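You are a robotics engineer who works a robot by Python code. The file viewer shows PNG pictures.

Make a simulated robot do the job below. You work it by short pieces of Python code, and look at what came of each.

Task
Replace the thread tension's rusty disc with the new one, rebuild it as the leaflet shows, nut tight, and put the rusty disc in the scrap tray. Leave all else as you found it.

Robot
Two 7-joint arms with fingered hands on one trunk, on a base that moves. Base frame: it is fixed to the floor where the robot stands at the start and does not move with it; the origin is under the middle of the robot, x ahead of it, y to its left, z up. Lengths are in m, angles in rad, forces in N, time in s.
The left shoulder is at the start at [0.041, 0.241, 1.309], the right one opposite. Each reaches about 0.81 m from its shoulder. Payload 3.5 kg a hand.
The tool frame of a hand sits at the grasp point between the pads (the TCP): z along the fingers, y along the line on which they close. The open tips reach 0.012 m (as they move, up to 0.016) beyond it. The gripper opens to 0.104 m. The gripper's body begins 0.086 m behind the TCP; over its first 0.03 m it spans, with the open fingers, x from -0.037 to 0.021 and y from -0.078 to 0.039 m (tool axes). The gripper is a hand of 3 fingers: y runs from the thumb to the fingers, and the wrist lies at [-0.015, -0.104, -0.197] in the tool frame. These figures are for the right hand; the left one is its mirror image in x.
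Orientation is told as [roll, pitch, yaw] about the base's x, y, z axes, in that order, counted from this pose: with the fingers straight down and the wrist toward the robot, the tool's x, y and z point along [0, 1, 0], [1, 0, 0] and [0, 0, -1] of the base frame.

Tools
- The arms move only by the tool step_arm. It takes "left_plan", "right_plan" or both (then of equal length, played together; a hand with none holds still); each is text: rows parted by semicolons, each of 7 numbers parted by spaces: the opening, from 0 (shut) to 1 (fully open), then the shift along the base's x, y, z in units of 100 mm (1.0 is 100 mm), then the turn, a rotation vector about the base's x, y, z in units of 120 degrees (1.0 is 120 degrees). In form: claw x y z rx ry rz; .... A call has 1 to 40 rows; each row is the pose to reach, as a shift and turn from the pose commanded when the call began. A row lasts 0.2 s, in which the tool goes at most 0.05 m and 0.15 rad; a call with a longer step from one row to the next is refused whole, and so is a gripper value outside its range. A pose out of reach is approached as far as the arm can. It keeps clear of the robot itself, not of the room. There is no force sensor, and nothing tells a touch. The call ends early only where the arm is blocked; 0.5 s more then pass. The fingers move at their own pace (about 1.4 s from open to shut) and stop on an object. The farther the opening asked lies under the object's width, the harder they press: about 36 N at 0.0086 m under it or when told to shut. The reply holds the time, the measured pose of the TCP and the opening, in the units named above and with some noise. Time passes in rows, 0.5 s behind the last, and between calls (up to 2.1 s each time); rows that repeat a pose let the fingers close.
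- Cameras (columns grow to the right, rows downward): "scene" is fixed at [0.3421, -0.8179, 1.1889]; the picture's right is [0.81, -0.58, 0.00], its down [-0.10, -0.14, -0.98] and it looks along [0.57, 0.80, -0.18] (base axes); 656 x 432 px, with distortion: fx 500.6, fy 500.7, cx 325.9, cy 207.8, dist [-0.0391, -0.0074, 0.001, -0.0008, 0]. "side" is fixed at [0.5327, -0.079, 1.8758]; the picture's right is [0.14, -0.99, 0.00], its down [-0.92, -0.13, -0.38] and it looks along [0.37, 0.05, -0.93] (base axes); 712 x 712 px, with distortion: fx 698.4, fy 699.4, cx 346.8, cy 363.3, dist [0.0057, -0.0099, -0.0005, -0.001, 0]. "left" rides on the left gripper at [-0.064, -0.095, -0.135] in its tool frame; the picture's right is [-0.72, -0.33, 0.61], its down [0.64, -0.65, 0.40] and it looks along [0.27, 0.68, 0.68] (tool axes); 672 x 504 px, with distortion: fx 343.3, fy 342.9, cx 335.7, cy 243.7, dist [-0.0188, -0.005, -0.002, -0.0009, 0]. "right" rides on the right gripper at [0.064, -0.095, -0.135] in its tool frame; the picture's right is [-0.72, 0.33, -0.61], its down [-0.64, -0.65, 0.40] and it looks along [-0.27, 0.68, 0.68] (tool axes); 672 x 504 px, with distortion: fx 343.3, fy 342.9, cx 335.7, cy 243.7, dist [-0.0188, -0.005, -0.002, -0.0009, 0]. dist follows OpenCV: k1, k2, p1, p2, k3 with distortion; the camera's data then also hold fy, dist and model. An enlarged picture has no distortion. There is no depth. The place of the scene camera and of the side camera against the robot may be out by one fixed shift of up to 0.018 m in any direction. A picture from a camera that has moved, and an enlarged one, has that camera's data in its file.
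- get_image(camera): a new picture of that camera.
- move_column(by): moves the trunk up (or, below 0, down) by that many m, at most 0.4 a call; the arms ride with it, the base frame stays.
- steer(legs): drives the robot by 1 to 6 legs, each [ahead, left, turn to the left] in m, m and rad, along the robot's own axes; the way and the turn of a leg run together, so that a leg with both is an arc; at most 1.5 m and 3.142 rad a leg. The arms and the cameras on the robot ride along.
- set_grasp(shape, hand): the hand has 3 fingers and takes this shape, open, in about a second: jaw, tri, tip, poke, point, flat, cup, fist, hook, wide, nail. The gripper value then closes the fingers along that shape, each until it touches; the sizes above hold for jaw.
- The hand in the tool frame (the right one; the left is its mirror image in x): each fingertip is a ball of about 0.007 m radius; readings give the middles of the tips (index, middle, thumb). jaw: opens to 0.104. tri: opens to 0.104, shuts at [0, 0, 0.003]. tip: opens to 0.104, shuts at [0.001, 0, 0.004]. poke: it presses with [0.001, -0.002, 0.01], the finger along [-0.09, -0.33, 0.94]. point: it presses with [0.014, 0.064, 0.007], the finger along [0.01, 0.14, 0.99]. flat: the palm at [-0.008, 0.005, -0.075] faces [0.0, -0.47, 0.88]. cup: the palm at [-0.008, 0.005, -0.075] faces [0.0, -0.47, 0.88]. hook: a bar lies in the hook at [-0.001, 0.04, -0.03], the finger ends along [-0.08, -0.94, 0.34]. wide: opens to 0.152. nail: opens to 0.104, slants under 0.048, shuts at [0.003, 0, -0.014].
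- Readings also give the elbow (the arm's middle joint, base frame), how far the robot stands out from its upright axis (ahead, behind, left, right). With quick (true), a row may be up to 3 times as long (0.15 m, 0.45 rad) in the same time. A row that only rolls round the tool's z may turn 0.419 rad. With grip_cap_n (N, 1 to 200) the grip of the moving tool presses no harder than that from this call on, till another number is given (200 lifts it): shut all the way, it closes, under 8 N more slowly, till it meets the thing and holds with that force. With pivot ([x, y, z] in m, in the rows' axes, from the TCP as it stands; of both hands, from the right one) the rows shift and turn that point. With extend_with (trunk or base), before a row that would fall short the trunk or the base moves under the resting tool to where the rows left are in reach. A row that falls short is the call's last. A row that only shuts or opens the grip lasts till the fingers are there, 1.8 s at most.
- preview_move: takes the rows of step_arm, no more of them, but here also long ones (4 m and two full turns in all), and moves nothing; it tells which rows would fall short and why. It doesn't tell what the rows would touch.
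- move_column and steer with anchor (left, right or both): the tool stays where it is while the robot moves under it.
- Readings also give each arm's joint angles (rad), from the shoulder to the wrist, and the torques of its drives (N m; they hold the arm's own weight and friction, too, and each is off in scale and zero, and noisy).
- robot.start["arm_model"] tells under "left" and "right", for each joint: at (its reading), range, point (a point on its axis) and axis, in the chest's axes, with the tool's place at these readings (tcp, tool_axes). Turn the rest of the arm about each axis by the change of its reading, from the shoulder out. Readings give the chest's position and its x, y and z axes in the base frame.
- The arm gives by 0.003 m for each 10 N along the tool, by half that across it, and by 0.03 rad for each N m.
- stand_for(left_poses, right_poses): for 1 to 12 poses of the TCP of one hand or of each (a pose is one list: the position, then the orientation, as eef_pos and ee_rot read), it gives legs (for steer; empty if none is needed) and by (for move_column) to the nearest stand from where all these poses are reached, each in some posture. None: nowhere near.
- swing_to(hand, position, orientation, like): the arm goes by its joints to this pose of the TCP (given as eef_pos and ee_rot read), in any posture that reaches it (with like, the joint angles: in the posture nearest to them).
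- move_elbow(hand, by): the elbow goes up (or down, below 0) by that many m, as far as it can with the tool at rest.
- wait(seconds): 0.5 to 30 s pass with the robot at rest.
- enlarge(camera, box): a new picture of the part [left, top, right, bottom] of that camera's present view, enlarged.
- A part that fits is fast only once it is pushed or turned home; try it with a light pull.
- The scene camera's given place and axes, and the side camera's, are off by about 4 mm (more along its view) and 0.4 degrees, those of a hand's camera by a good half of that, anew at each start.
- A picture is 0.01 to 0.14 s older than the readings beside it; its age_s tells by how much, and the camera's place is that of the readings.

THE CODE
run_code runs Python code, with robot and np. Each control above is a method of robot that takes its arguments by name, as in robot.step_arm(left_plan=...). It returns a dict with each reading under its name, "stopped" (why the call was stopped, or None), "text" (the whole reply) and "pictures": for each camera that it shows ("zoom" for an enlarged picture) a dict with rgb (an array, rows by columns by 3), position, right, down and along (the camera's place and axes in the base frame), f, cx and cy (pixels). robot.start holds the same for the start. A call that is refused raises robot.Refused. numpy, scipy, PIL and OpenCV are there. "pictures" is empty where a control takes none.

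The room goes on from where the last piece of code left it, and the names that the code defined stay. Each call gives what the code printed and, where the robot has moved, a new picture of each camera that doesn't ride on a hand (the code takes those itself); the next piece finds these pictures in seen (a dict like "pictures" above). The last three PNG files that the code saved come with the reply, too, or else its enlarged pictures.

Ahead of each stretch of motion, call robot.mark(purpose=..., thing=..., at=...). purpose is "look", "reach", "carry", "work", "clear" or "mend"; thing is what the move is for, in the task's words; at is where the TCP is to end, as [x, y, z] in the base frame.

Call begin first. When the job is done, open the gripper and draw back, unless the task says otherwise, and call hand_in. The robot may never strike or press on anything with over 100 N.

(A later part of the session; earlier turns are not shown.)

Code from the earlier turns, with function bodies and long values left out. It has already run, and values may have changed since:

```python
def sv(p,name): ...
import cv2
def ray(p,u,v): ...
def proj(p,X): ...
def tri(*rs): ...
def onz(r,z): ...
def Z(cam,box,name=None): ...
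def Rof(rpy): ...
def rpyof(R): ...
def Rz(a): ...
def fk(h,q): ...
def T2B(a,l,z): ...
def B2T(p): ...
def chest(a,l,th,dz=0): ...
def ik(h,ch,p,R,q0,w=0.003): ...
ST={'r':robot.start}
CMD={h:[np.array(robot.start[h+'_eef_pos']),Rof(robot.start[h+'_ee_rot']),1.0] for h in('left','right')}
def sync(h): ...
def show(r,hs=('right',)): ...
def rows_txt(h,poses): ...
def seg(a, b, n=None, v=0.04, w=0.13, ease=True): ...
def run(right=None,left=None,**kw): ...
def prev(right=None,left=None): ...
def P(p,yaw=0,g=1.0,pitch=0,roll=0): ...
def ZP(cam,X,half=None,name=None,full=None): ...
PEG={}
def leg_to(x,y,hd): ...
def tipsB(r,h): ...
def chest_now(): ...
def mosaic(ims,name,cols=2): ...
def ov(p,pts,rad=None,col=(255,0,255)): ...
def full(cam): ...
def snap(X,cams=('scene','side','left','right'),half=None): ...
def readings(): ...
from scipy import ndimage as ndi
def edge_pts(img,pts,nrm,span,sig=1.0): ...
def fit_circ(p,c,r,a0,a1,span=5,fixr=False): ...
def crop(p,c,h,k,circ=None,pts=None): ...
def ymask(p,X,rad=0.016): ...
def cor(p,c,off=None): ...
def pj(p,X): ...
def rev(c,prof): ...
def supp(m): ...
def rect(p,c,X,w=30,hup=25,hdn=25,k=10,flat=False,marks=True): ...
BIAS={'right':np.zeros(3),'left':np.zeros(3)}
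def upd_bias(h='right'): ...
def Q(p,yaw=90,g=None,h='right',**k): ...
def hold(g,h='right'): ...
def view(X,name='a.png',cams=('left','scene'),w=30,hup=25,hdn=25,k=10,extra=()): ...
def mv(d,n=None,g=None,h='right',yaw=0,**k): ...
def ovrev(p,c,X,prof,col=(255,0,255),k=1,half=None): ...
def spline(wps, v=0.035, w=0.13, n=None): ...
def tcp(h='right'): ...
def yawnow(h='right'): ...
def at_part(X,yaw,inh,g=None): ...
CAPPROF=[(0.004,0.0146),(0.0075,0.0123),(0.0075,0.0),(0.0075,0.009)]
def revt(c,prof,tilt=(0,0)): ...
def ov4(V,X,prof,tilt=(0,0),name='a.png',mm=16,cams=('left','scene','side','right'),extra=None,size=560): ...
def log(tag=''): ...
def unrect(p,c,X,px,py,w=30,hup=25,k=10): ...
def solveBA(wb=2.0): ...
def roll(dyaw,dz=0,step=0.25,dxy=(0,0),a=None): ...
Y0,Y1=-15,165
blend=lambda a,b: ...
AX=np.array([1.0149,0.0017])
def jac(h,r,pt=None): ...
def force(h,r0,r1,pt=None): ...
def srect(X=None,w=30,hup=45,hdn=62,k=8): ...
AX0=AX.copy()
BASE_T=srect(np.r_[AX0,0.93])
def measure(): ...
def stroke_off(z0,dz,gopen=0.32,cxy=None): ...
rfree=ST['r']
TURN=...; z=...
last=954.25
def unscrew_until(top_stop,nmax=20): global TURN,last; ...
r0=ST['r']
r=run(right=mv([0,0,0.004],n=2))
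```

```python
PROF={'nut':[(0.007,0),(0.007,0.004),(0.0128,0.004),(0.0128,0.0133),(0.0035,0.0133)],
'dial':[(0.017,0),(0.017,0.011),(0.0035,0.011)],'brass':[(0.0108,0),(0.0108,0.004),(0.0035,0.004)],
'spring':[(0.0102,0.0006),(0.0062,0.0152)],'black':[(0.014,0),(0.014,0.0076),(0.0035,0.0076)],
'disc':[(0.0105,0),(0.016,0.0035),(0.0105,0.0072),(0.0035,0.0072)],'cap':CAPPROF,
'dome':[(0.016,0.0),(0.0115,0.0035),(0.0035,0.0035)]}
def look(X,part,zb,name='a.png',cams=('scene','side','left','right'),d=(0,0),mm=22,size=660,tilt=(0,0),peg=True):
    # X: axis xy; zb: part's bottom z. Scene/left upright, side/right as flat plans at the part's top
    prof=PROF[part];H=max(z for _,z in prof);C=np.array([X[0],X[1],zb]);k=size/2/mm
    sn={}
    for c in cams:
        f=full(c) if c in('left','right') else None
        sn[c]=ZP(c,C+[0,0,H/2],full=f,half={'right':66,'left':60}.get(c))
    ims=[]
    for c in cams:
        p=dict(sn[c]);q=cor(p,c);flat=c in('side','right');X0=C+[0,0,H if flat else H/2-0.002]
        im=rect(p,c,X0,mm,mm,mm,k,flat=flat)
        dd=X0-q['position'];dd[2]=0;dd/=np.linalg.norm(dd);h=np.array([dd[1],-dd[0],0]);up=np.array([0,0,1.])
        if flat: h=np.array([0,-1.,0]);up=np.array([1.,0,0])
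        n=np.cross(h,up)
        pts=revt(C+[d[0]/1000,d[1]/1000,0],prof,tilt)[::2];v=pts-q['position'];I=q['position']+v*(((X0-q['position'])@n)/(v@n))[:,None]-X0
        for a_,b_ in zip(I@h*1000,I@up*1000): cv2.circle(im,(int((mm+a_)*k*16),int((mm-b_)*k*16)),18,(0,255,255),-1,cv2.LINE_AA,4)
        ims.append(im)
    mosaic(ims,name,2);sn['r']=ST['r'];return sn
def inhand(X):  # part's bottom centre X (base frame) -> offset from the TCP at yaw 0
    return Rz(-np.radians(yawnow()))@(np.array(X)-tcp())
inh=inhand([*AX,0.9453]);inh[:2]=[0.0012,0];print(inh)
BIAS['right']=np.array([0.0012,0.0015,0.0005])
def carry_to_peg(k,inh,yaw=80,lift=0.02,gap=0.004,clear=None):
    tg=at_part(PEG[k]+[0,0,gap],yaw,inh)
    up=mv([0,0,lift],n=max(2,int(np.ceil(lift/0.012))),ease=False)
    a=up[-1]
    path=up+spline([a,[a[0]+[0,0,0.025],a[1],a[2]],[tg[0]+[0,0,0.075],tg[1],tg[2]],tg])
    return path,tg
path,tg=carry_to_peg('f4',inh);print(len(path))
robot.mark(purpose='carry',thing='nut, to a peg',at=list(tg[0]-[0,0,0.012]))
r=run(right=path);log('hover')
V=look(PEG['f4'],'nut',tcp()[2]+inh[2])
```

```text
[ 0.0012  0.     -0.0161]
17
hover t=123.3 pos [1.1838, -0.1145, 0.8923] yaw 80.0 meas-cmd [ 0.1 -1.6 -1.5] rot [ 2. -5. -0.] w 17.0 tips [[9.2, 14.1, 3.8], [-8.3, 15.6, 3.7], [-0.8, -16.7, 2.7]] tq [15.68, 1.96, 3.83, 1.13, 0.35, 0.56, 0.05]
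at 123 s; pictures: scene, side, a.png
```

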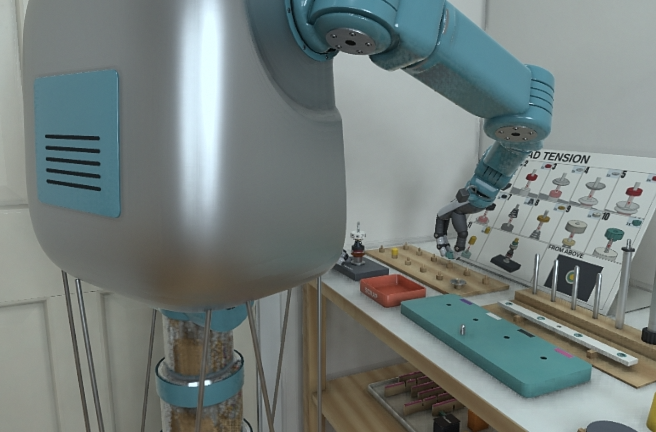

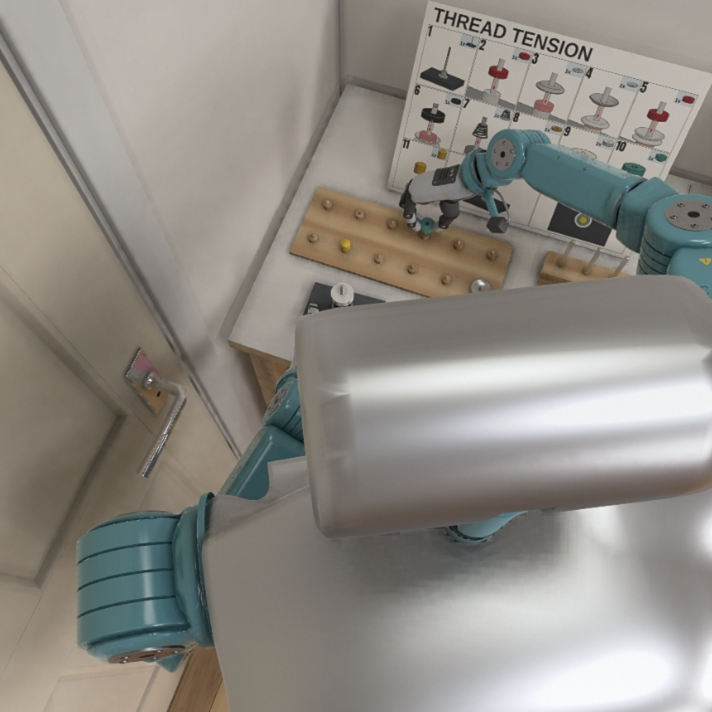

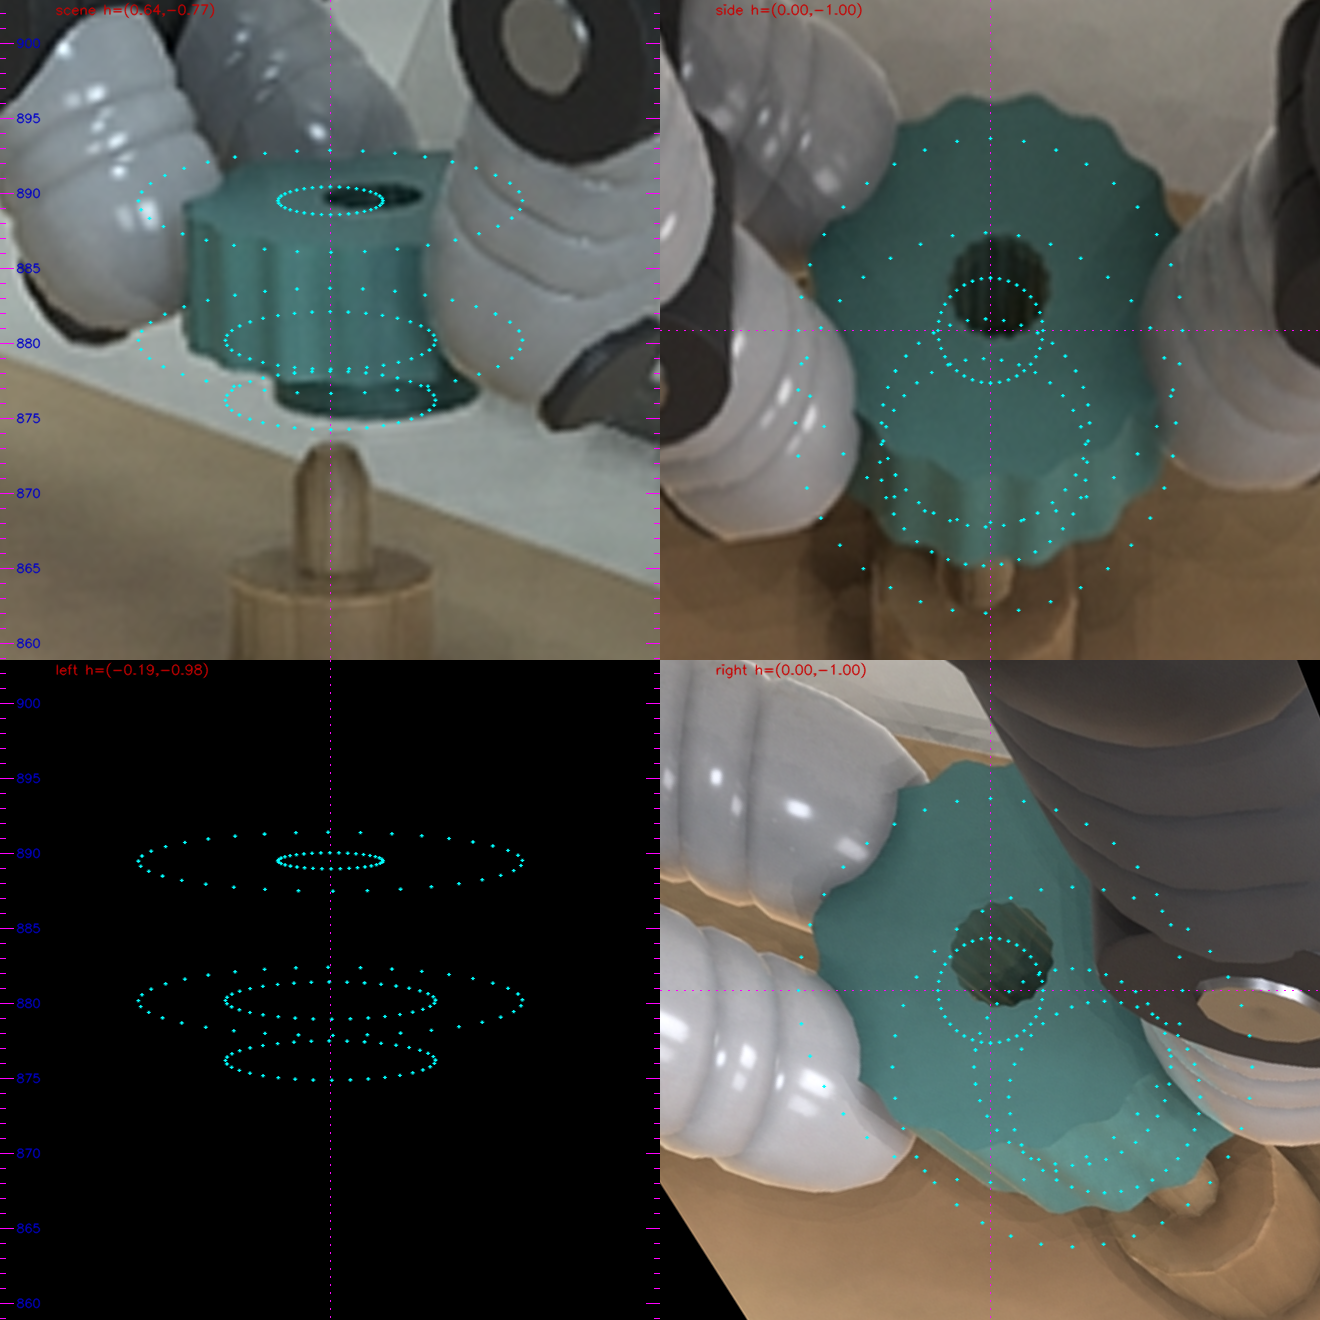

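```python
def lower(dxy,dz,first=0.001,n=2,h='right'):
    a=mv([dxy[0]/1000,dxy[1]/1000,-first],n=1,h=h)
    a+=seg(a[-1],[a[-1][0]+[0,0,-(dz-first)],a[-1][1],a[-1][2]],n=n+1)
    return a
r=run(right=lower((-3.0,1.0),0.0105));log('down')
V=look(PEG['f4'],'nut',tcp()[2]+inh[2],cams=('scene','side'))
```

```text
down t=124.8 pos [1.1798, -0.1124, 0.8828] yaw 80.0 meas-cmd [-0.9 -0.5 -0.5] rot [ 2. -5. -0.] w 16.6 tips [[9.2, 14.1, 3.8], [-10.0, 15.2, 3.8], [-0.8, -16.7, 2.7]] tq [15.3, 0.97, 4.12, 1.64, 0.58, 0.46, 0.09]
at 125 s; pictures: scene, side, a.png
```

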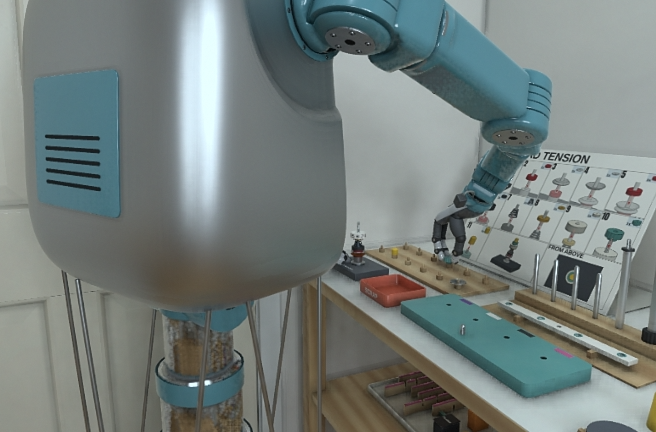

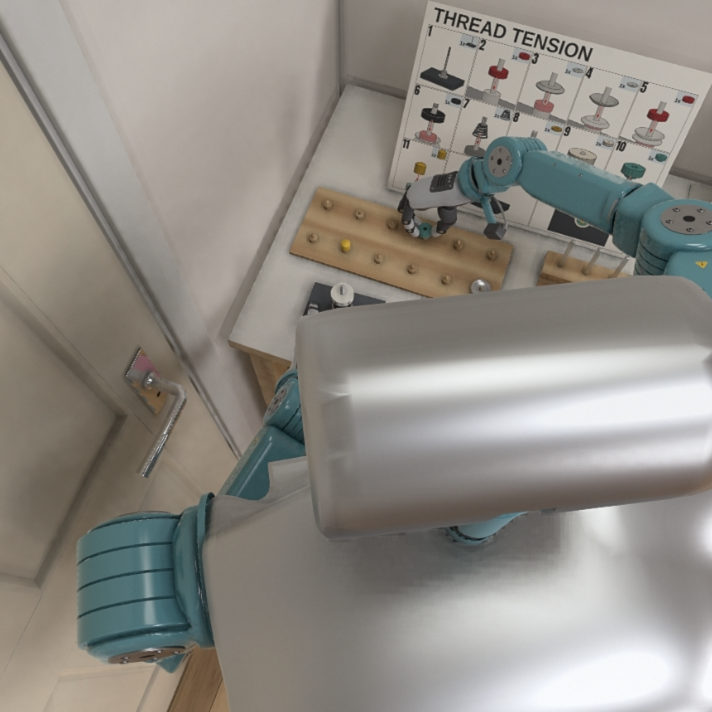

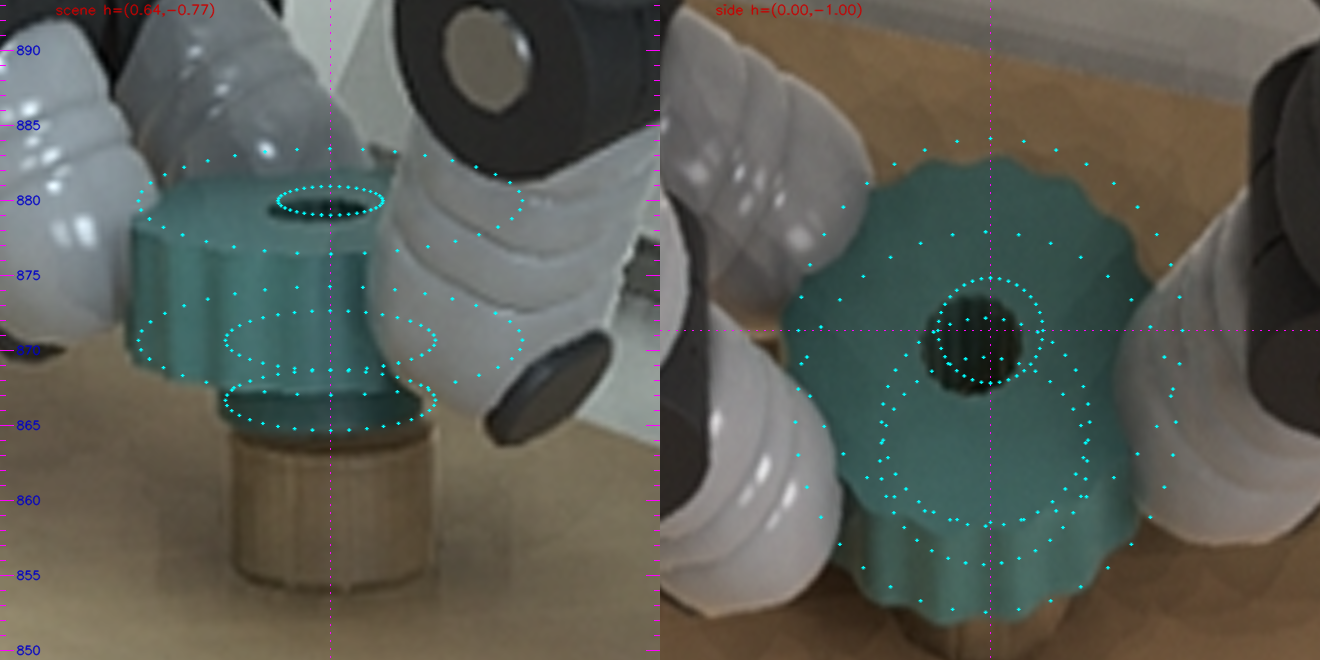

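```python
BIAS['right']=np.array([0.001,0.001,0.001])
def to_post(z,g,yaw=100,goff=(0,0),rise=0.03):
    c0=CMD['right'];X=np.r_[AX+np.array(goff)/1000,z]
    X=X-Rz(np.radians(yaw))@[0.0012,0,0]
    hi=max(0.992,z+0.03)
    path=spline([c0,[c0[0]+[0,0,rise+0.015],c0[1],c0[2]],Q([*(X[:2]*0.55+c0[0][:2]*0.45),hi+0.005],(yaw+yawnow())/2,g),Q([*X[:2],hi+0.015],yaw,g),Q([*X[:2],hi-0.012],yaw,g)],v=0.04)
    path+=seg(path[-1],Q(X,yaw,g),v=0.03,n=max(2,int(np.ceil((hi-0.012-z)/0.03))+1))
    return path,X
robot.mark(purpose='clear',thing='nut on its peg',at=list(tcp()))
r=run(right=hold(0.36));log('open')
path,X=to_post(0.9385,0.47)
robot.mark(purpose='reach',thing='dial',at=list(X))
r=run(right=path);log('pre');print('err',(tcp()-X)*1000)
V=look(AX,'dial',0.927,mm=32)
```

```text
open t=126.6 pos [1.1785, -0.1123, 0.8814] yaw 80.0 meas-cmd [-2.2 -0.4 -1.9] rot [ 2. -5. -0.] w 37.1 tips [[9.0, 26.4, 4.4], [-8.4, 25.9, 3.3], [-0.3, -26.4, 3.3]] tq [15.18, 1.74, 4.04, 0.86, 0.42, 0.45, -0.01]
pre t=129.6 pos [1.0131, -0.0002, 0.9386] yaw 100.0 meas-cmd [-3.  -1.7 -0.9] rot [ 1. -4. -0.] w 48.2 tips [[9.1, 32.0, 3.9], [-9.8, 30.9, 4.2], [-0.3, -32.1, 3.2]] tq [14.59, 0.72, 5.11, 1.12, 0.2, 0.71, 0.05]
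err [-2.0084 -0.7182  0.1   ]
at 130 s; pictures: scene, side, a.png
```

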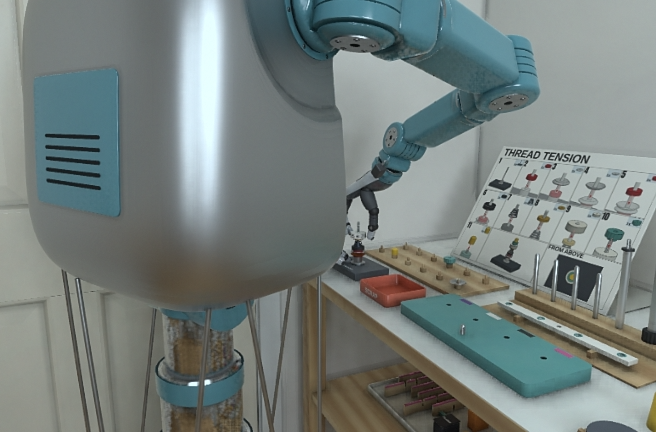

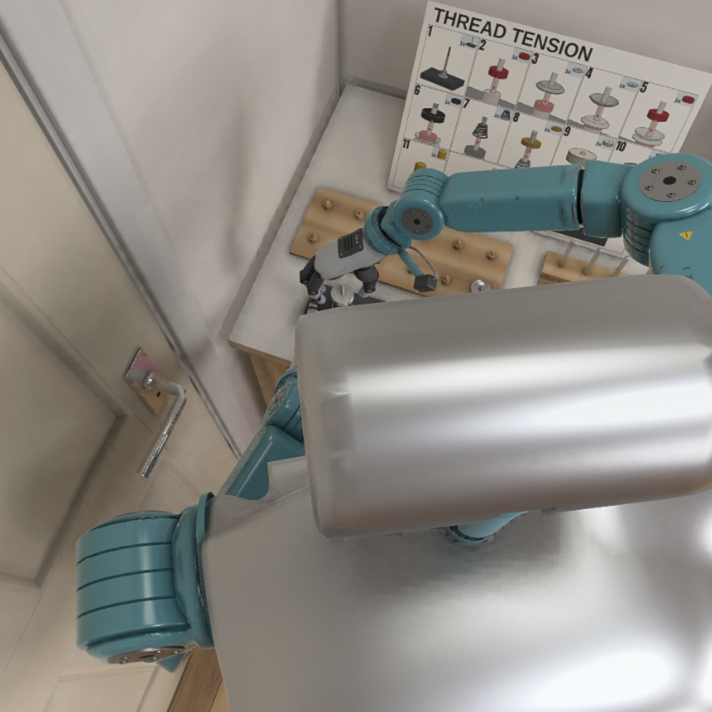

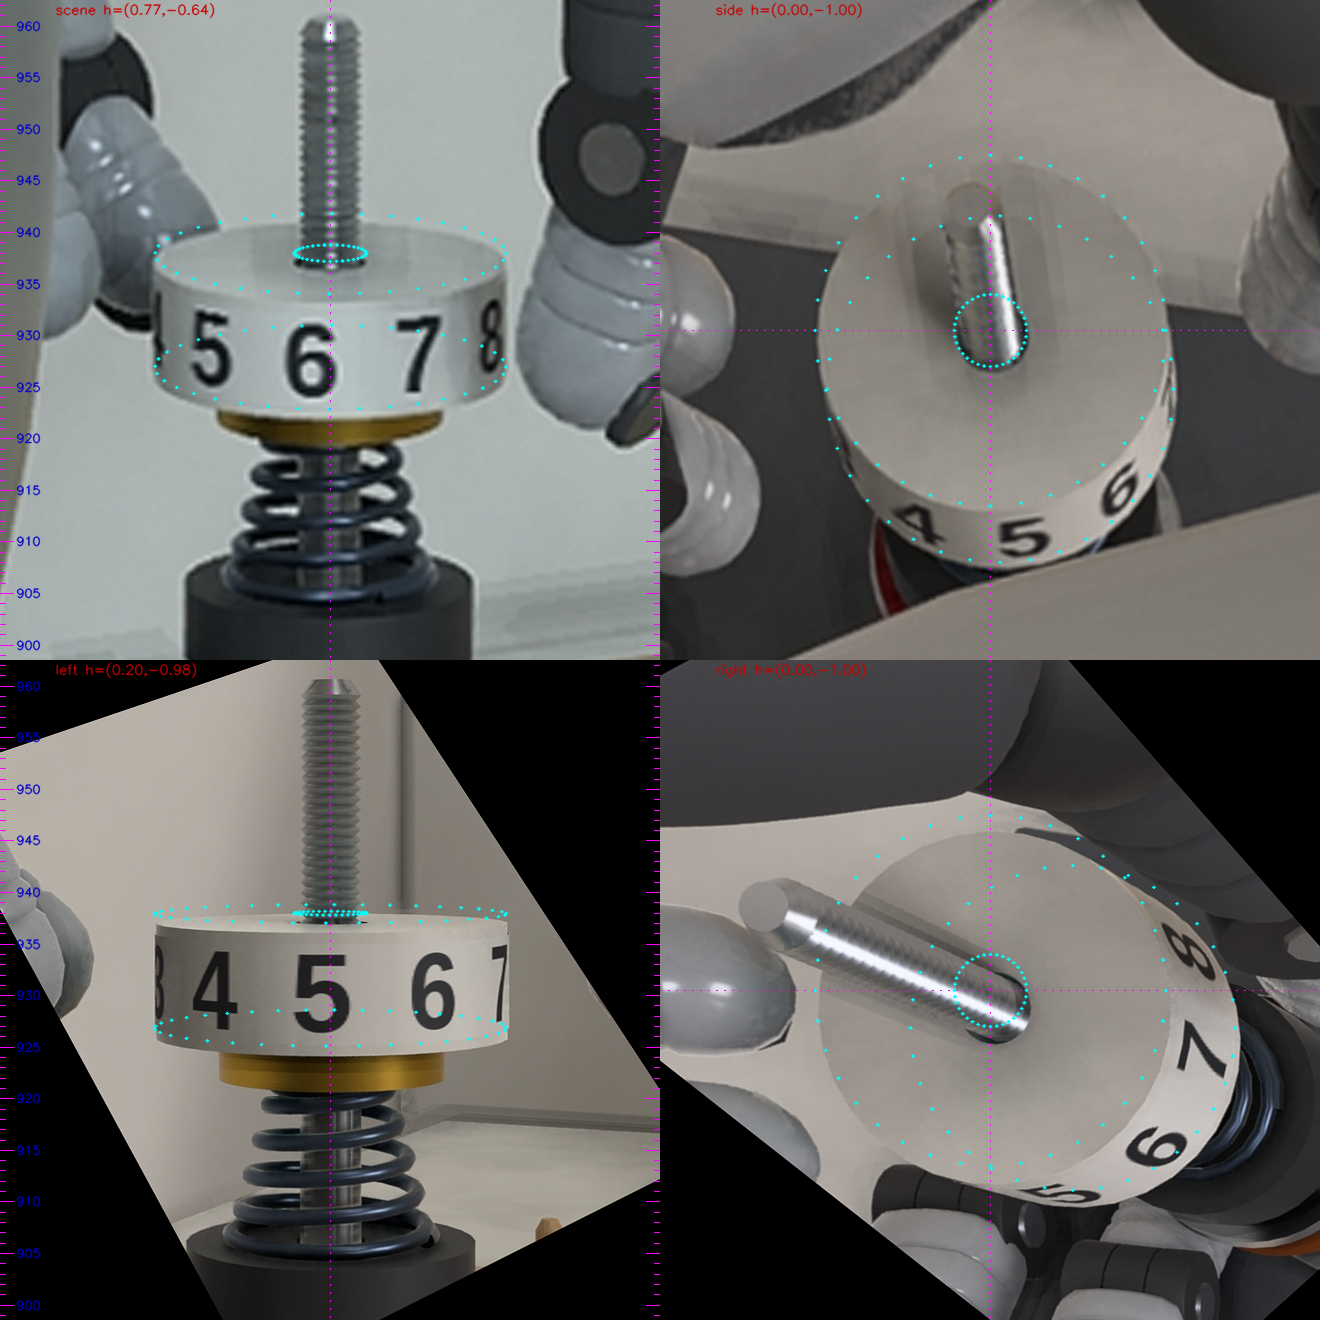

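```python
r=run(right=hold(0.0),grip_cap_n=10);log('grip')
inh=inhand([*AX,0.9268]);inh[:2]=[0.0012,-0.0003];print(inh)
BIAS['right']=np.array([0.0,0.0018,0.001])
path,tg=carry_to_peg('f5',inh,lift=0.038)
robot.mark(purpose='carry',thing='dial, to a peg',at=list(tg[0]-[0,0,0.012]))
r=run(right=path);log('hover')
V=look(PEG['f5'],'dial',tcp()[2]+inh[2],cams=('scene','side','right'),mm=25);print(measure())
```

```text
grip t=131.3 pos [1.0134, -0.0004, 0.9387] yaw 99.9 meas-cmd [-2.7 -1.9 -0.8] rot [ 1. -4. -2.] w 27.5 tips [[9.7, 20.3, 4.1], [-8.7, 18.9, 3.6], [0.1, -21.8, 3.0]] tq [14.01, 0.64, 5.33, 0.75, 0.28, 0.64, 0.01]
[ 0.0012 -0.0003 -0.0119]
hover t=134.8 pos [1.1691, -0.1713, 0.8912] yaw 80.2 meas-cmd [-1.5 -1.8  1.1] rot [ 4. -5.  3.] w 25.2 tips [[9.7, 20.3, 4.1], [-7.1, 19.3, 3.3], [0.1, -21.8, 3.0]] tq [13.94, 1.88, 4.69, 0.88, 0.35, 0.54, 0.04]
{'dh': 0.0, 'dz': 0.0, 'score': 0.98, 'nut_top': None}
at 135 s; pictures: scene, side, a.png
```

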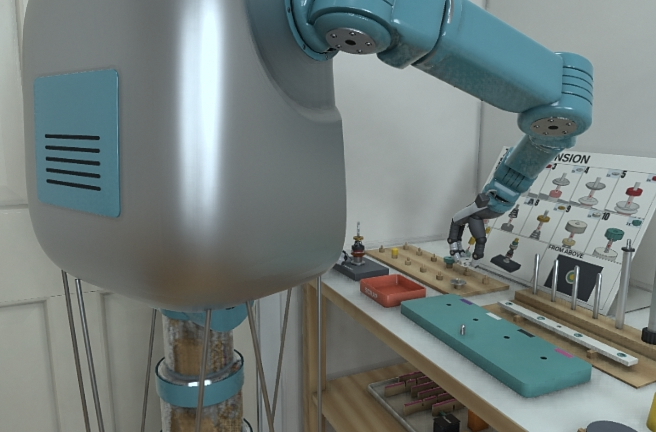

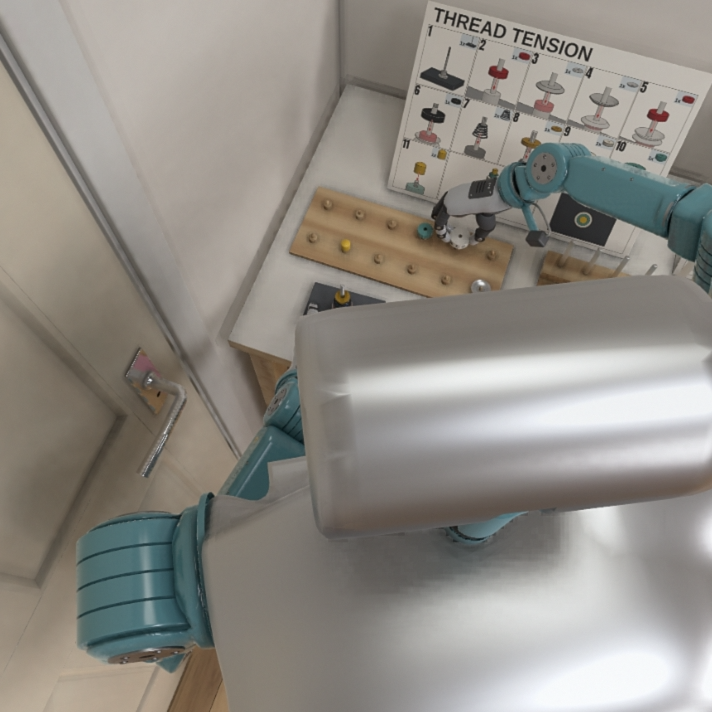

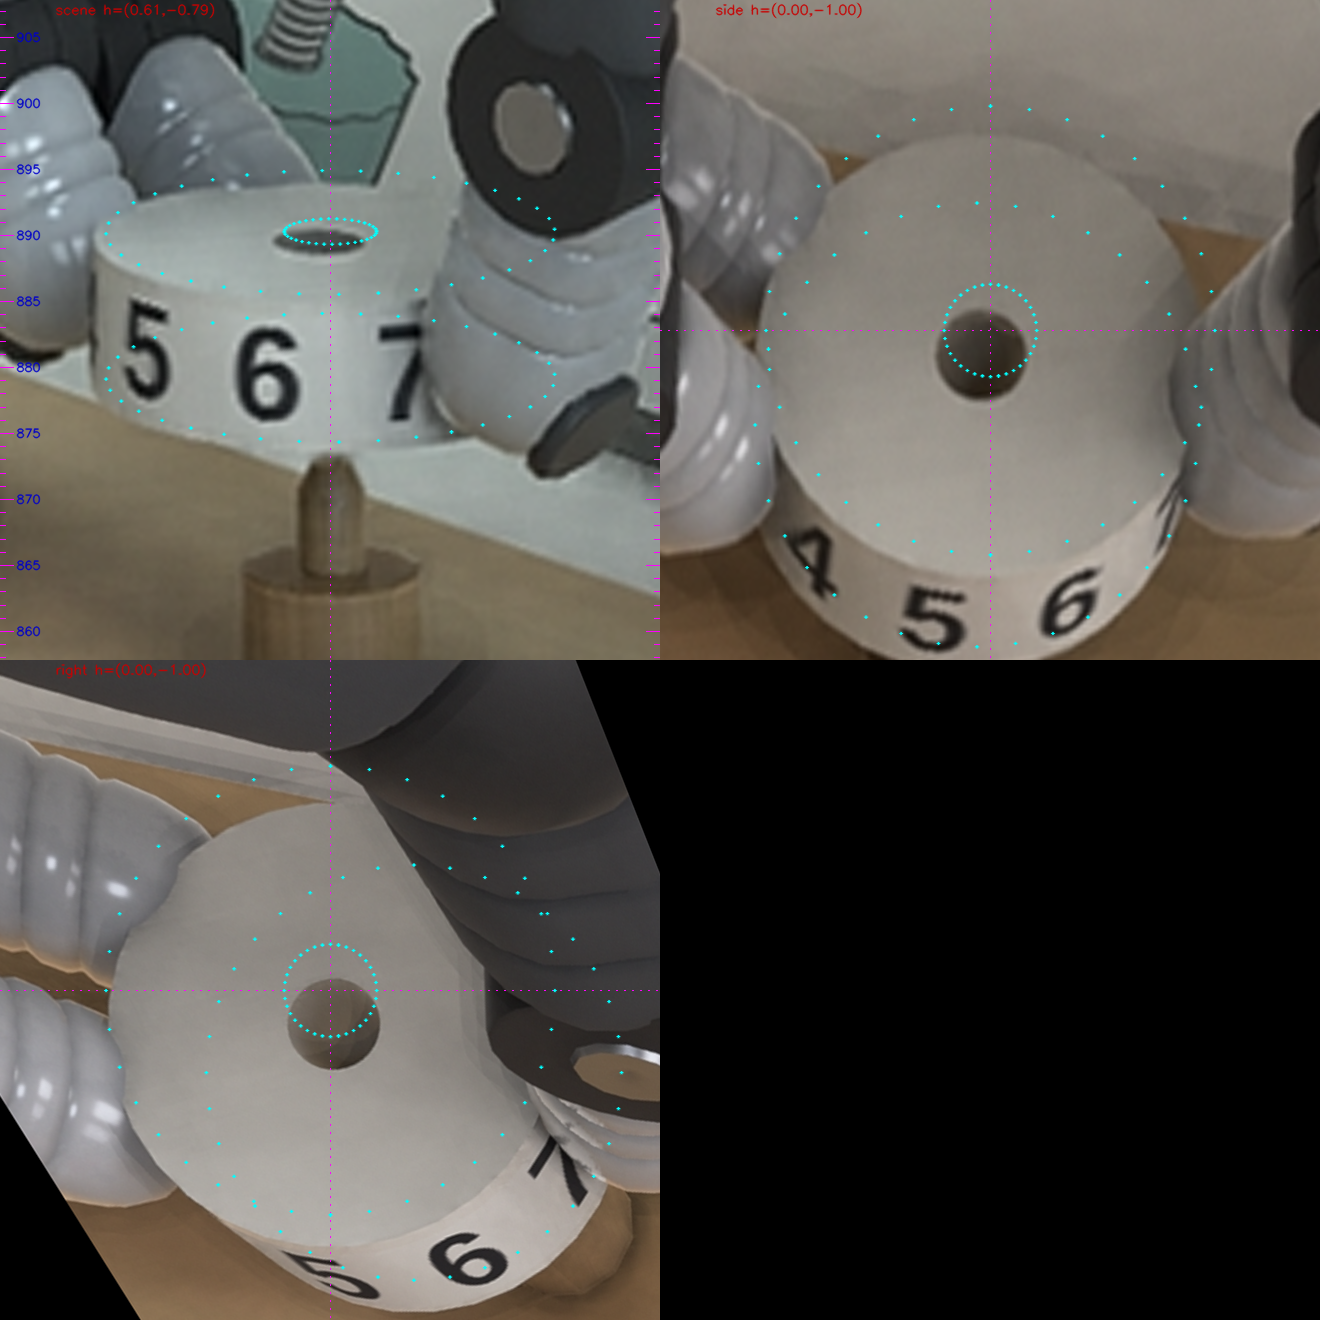

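```python
r=run(right=lower((0.7,-0.2),0.0128,first=0.003));log('down')
V=look(PEG['f5'],'dial',tcp()[2]+inh[2],cams=('scene','side'),mm=25)
```

```text
down t=136.1 pos [1.1691, -0.1708, 0.877] yaw 80.2 meas-cmd [-2.2 -1.1 -0.3] rot [ 4. -7.  3.] w 25.3 tips [[9.7, 20.3, 4.1], [-7.1, 19.3, 3.3], [0.1, -21.8, 3.0]] tq [12.85, 2.18, 3.39, 0.58, 0.22, 0.33, -0.02]
at 136 s; pictures: scene, side, a.png
```

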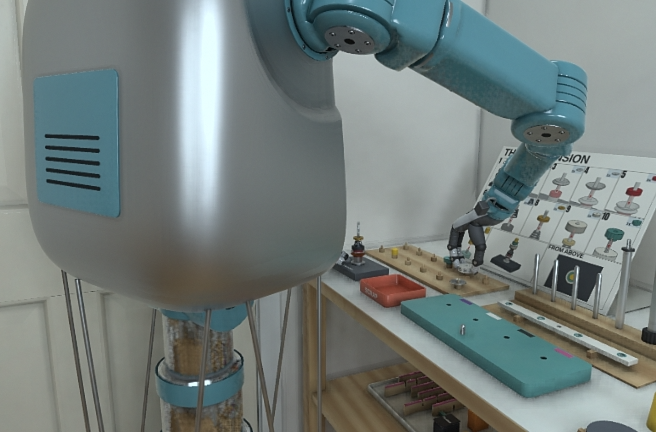

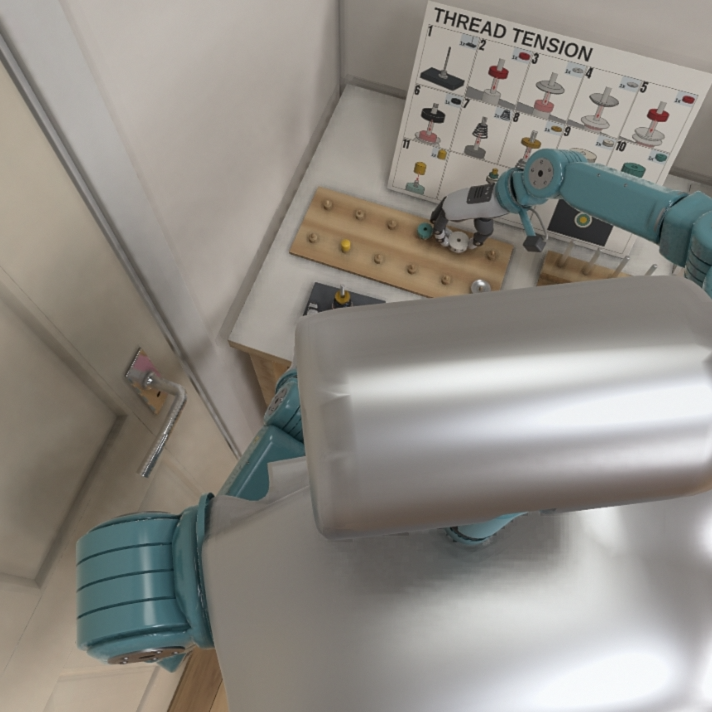

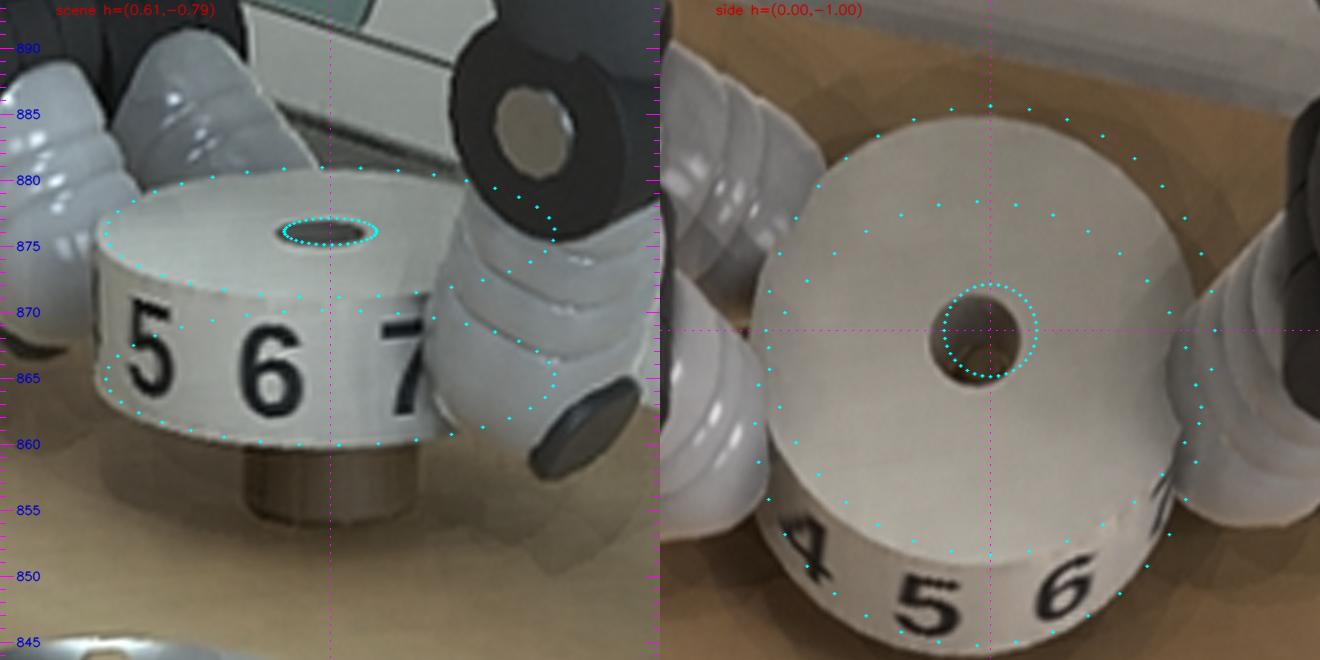

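```python
robot.mark(purpose='clear',thing='dial on its peg',at=list(tcp()))
r=run(right=hold(0.43));log('open')
BIAS['right']=np.array([0.0012,0.0014,0.001])
path,X=to_post(0.930,0.34)
robot.mark(purpose='reach',thing='brass washer',at=list(X))
r=run(right=path);log('pre');print('err',(tcp()-X)*1000)
V=look(AX,'brass',0.9226,mm=30)
```

```text
open t=137.9 pos [1.1696, -0.1723, 0.8749] yaw 79.9 meas-cmd [-1.7 -2.6 -2.4] rot [ 3. -6. -1.] w 44.0 tips [[8.1, 28.7, 3.7], [-8.7, 28.5, 3.1], [-1.2, -30.2, 3.2]] tq [13.75, 0.4, 4.95, 2.3, 0.75, 0.63, 0.03]
pre t=141.0 pos [1.0167, 0.0023, 0.9302] yaw 99.8 meas-cmd [ 0.4  0.4 -0.8] rot [-1. -3. -3.] w 36.1 tips [[7.7, 24.6, 3.9], [-9.3, 25.5, 3.5], [-0.1, -25.1, 2.3]] tq [14.43, 0.83, 5.17, 1.06, 0.2, 0.64, 0.05]
err [1.5916 1.7818 0.2   ]
at 141 s; pictures: scene, side, a.png
```

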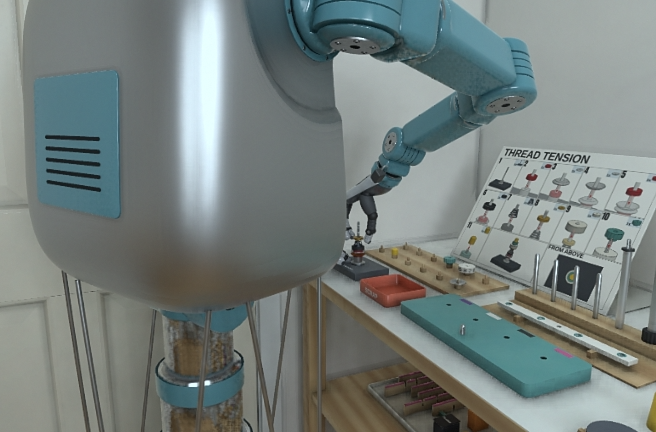

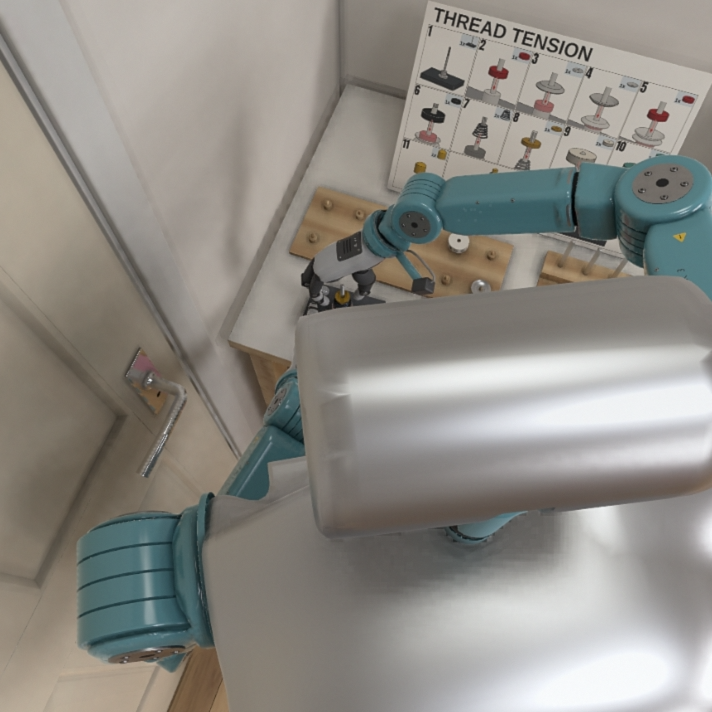

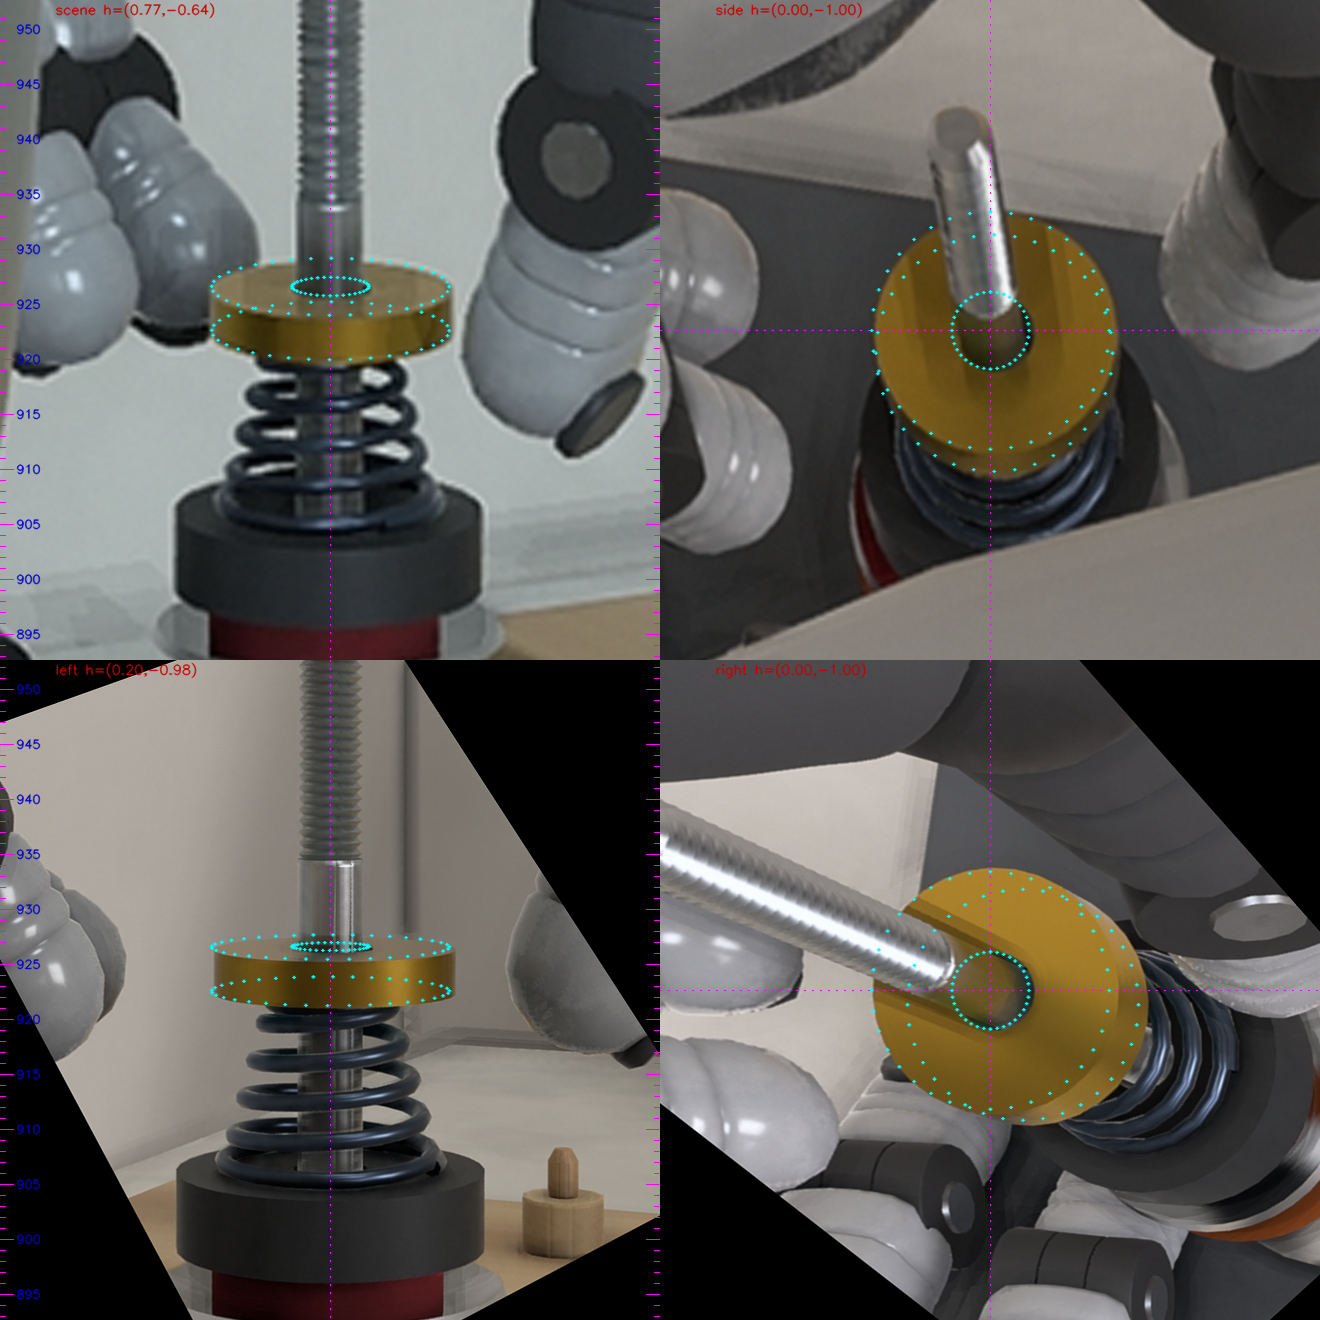

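```python
r=run(right=hold(0.0),grip_cap_n=8);log('grip')
inh=inhand([*AX,0.9224]);inh[:2]=[0.0012,0.0];print(inh)
BIAS['right']=np.array([0.0008,0.0016,0.0005])
path,tg=carry_to_peg('n3',inh,lift=0.042)
robot.mark(purpose='carry',thing='brass washer, to a peg',at=list(tg[0]-[0,0,0.012]))
r=run(right=path);log('hover')
V=look(PEG['n3'],'brass',tcp()[2]+inh[2],mm=22);print(measure())
```

```text
grip t=142.6 pos [1.0168, 0.0022, 0.9303] yaw 99.9 meas-cmd [ 0.5  0.3 -0.7] rot [-1. -3. -1.] w 14.0 tips [[8.7, 12.9, 3.3], [-8.9, 10.3, 3.2], [-0.4, -18.4, 2.8]] tq [13.79, 0.81, 5.13, 0.95, 0.24, 0.64, 0.02]
[ 0.0012  0.     -0.0079]
hover t=145.4 pos [1.1234, -0.0418, 0.8828] yaw 80.0 meas-cmd [-2.9 -0.1 -2.8] rot [-5. -2.  1.] w 12.9 tips [[8.8, 12.3, 4.0], [-9.5, 8.9, 3.7], [-0.4, -18.4, 2.8]] tq [15.13, 0.42, 4.43, 0.9, 0.22, 0.71, 0.06]
{'dh': 0.0, 'dz': -0.125, 'score': 0.98, 'nut_top': None}
at 145 s; pictures: scene, side, a.png
```

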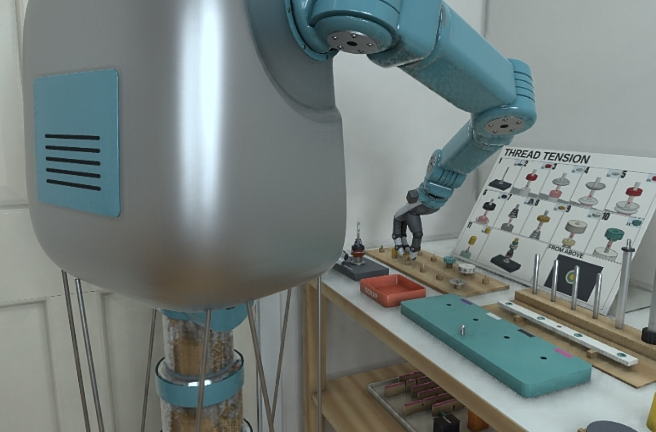

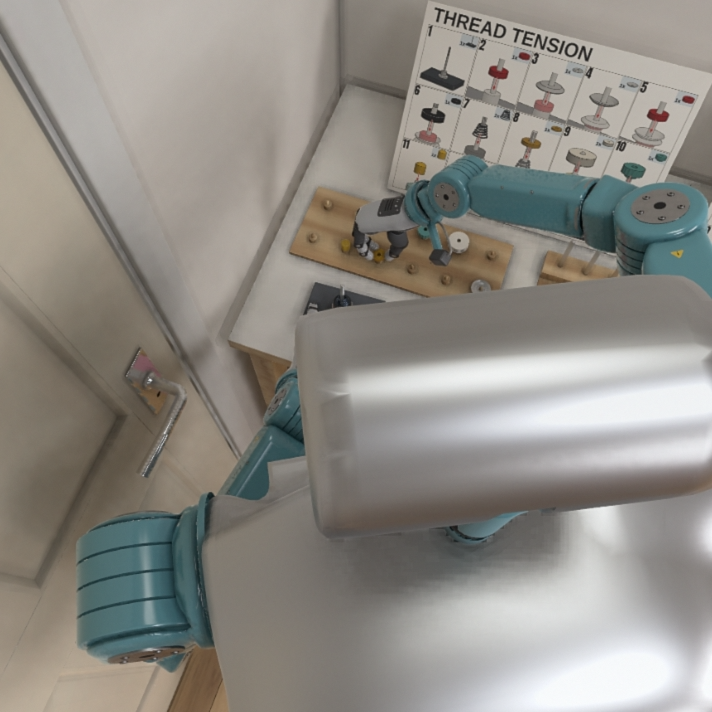

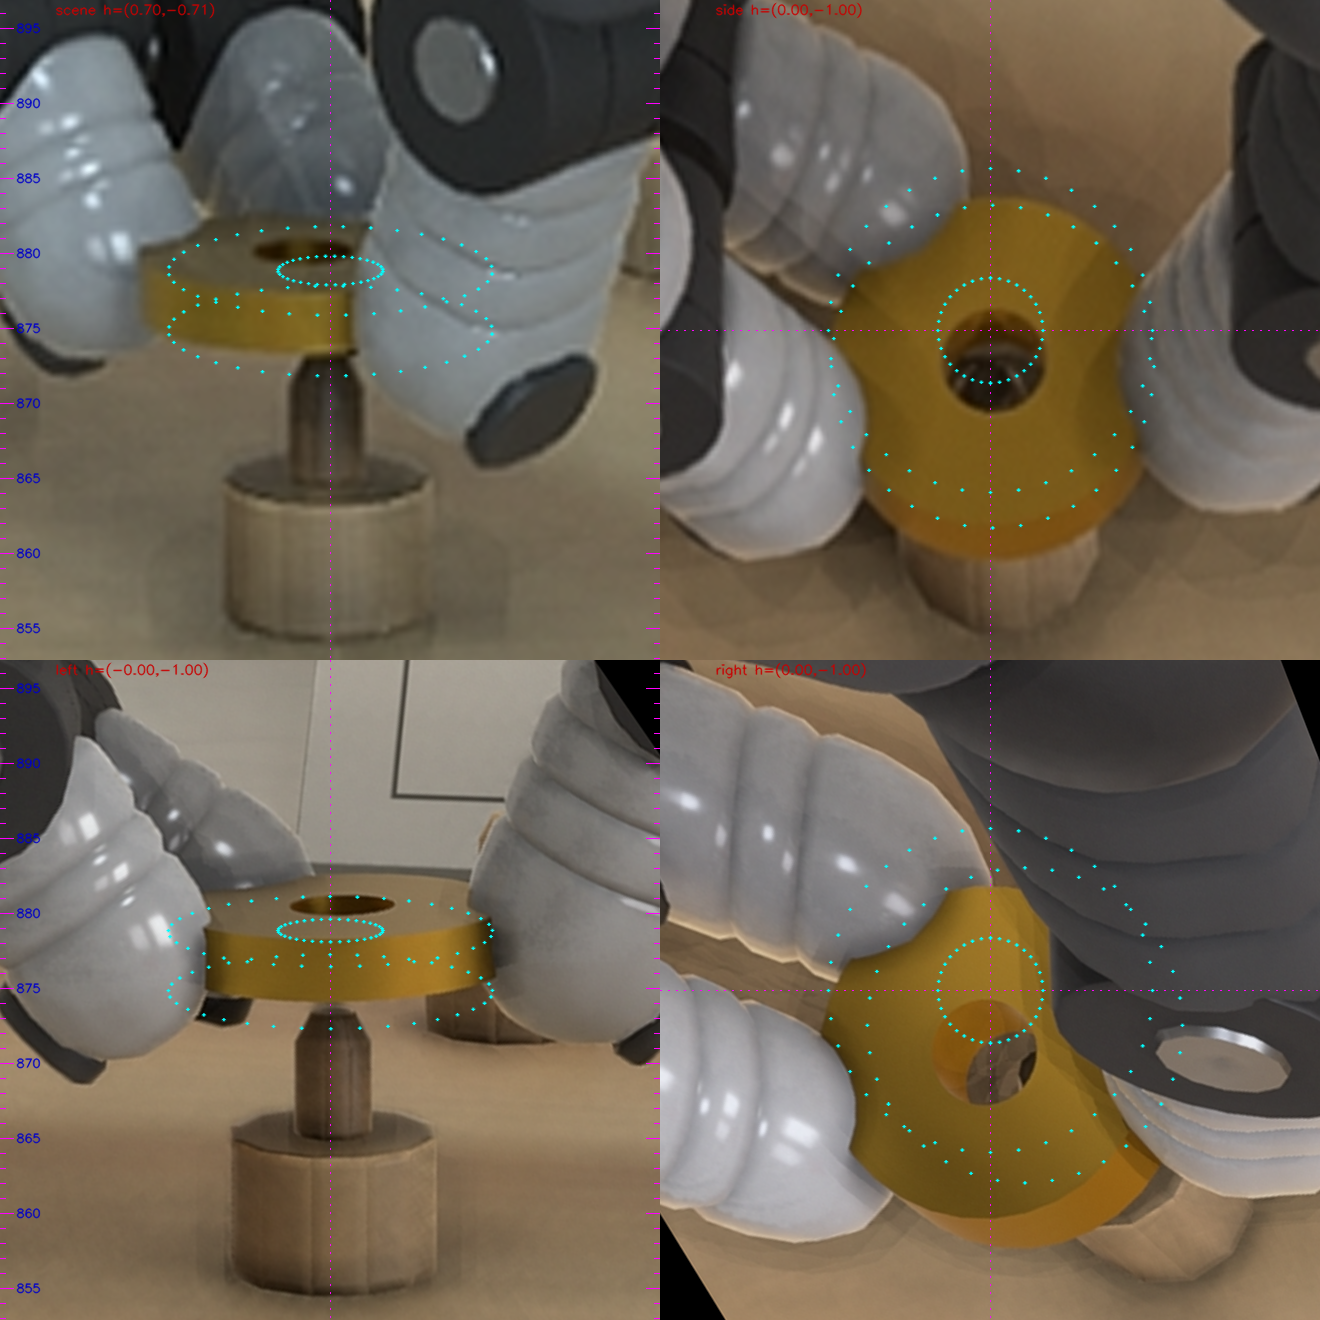

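```python
r=run(right=lower((2.3,0.4),0.0106,first=0.0005));log('down')
V=look(PEG['n3'],'brass',0.8655,cams=('scene','left'),mm=22)
```

```text
down t=146.4 pos [1.1271, -0.0416, 0.8741] yaw 80.0 meas-cmd [-1.5 -0.3 -0.9] rot [-5. -2.  1.] w 12.9 tips [[8.8, 12.3, 4.0], [-9.5, 8.9, 3.7], [-0.4, -18.4, 2.8]] tq [14.78, 0.86, 4.17, 0.25, 0.1, 0.6, 0.0]
at 146 s; pictures: scene, side, a.png
```

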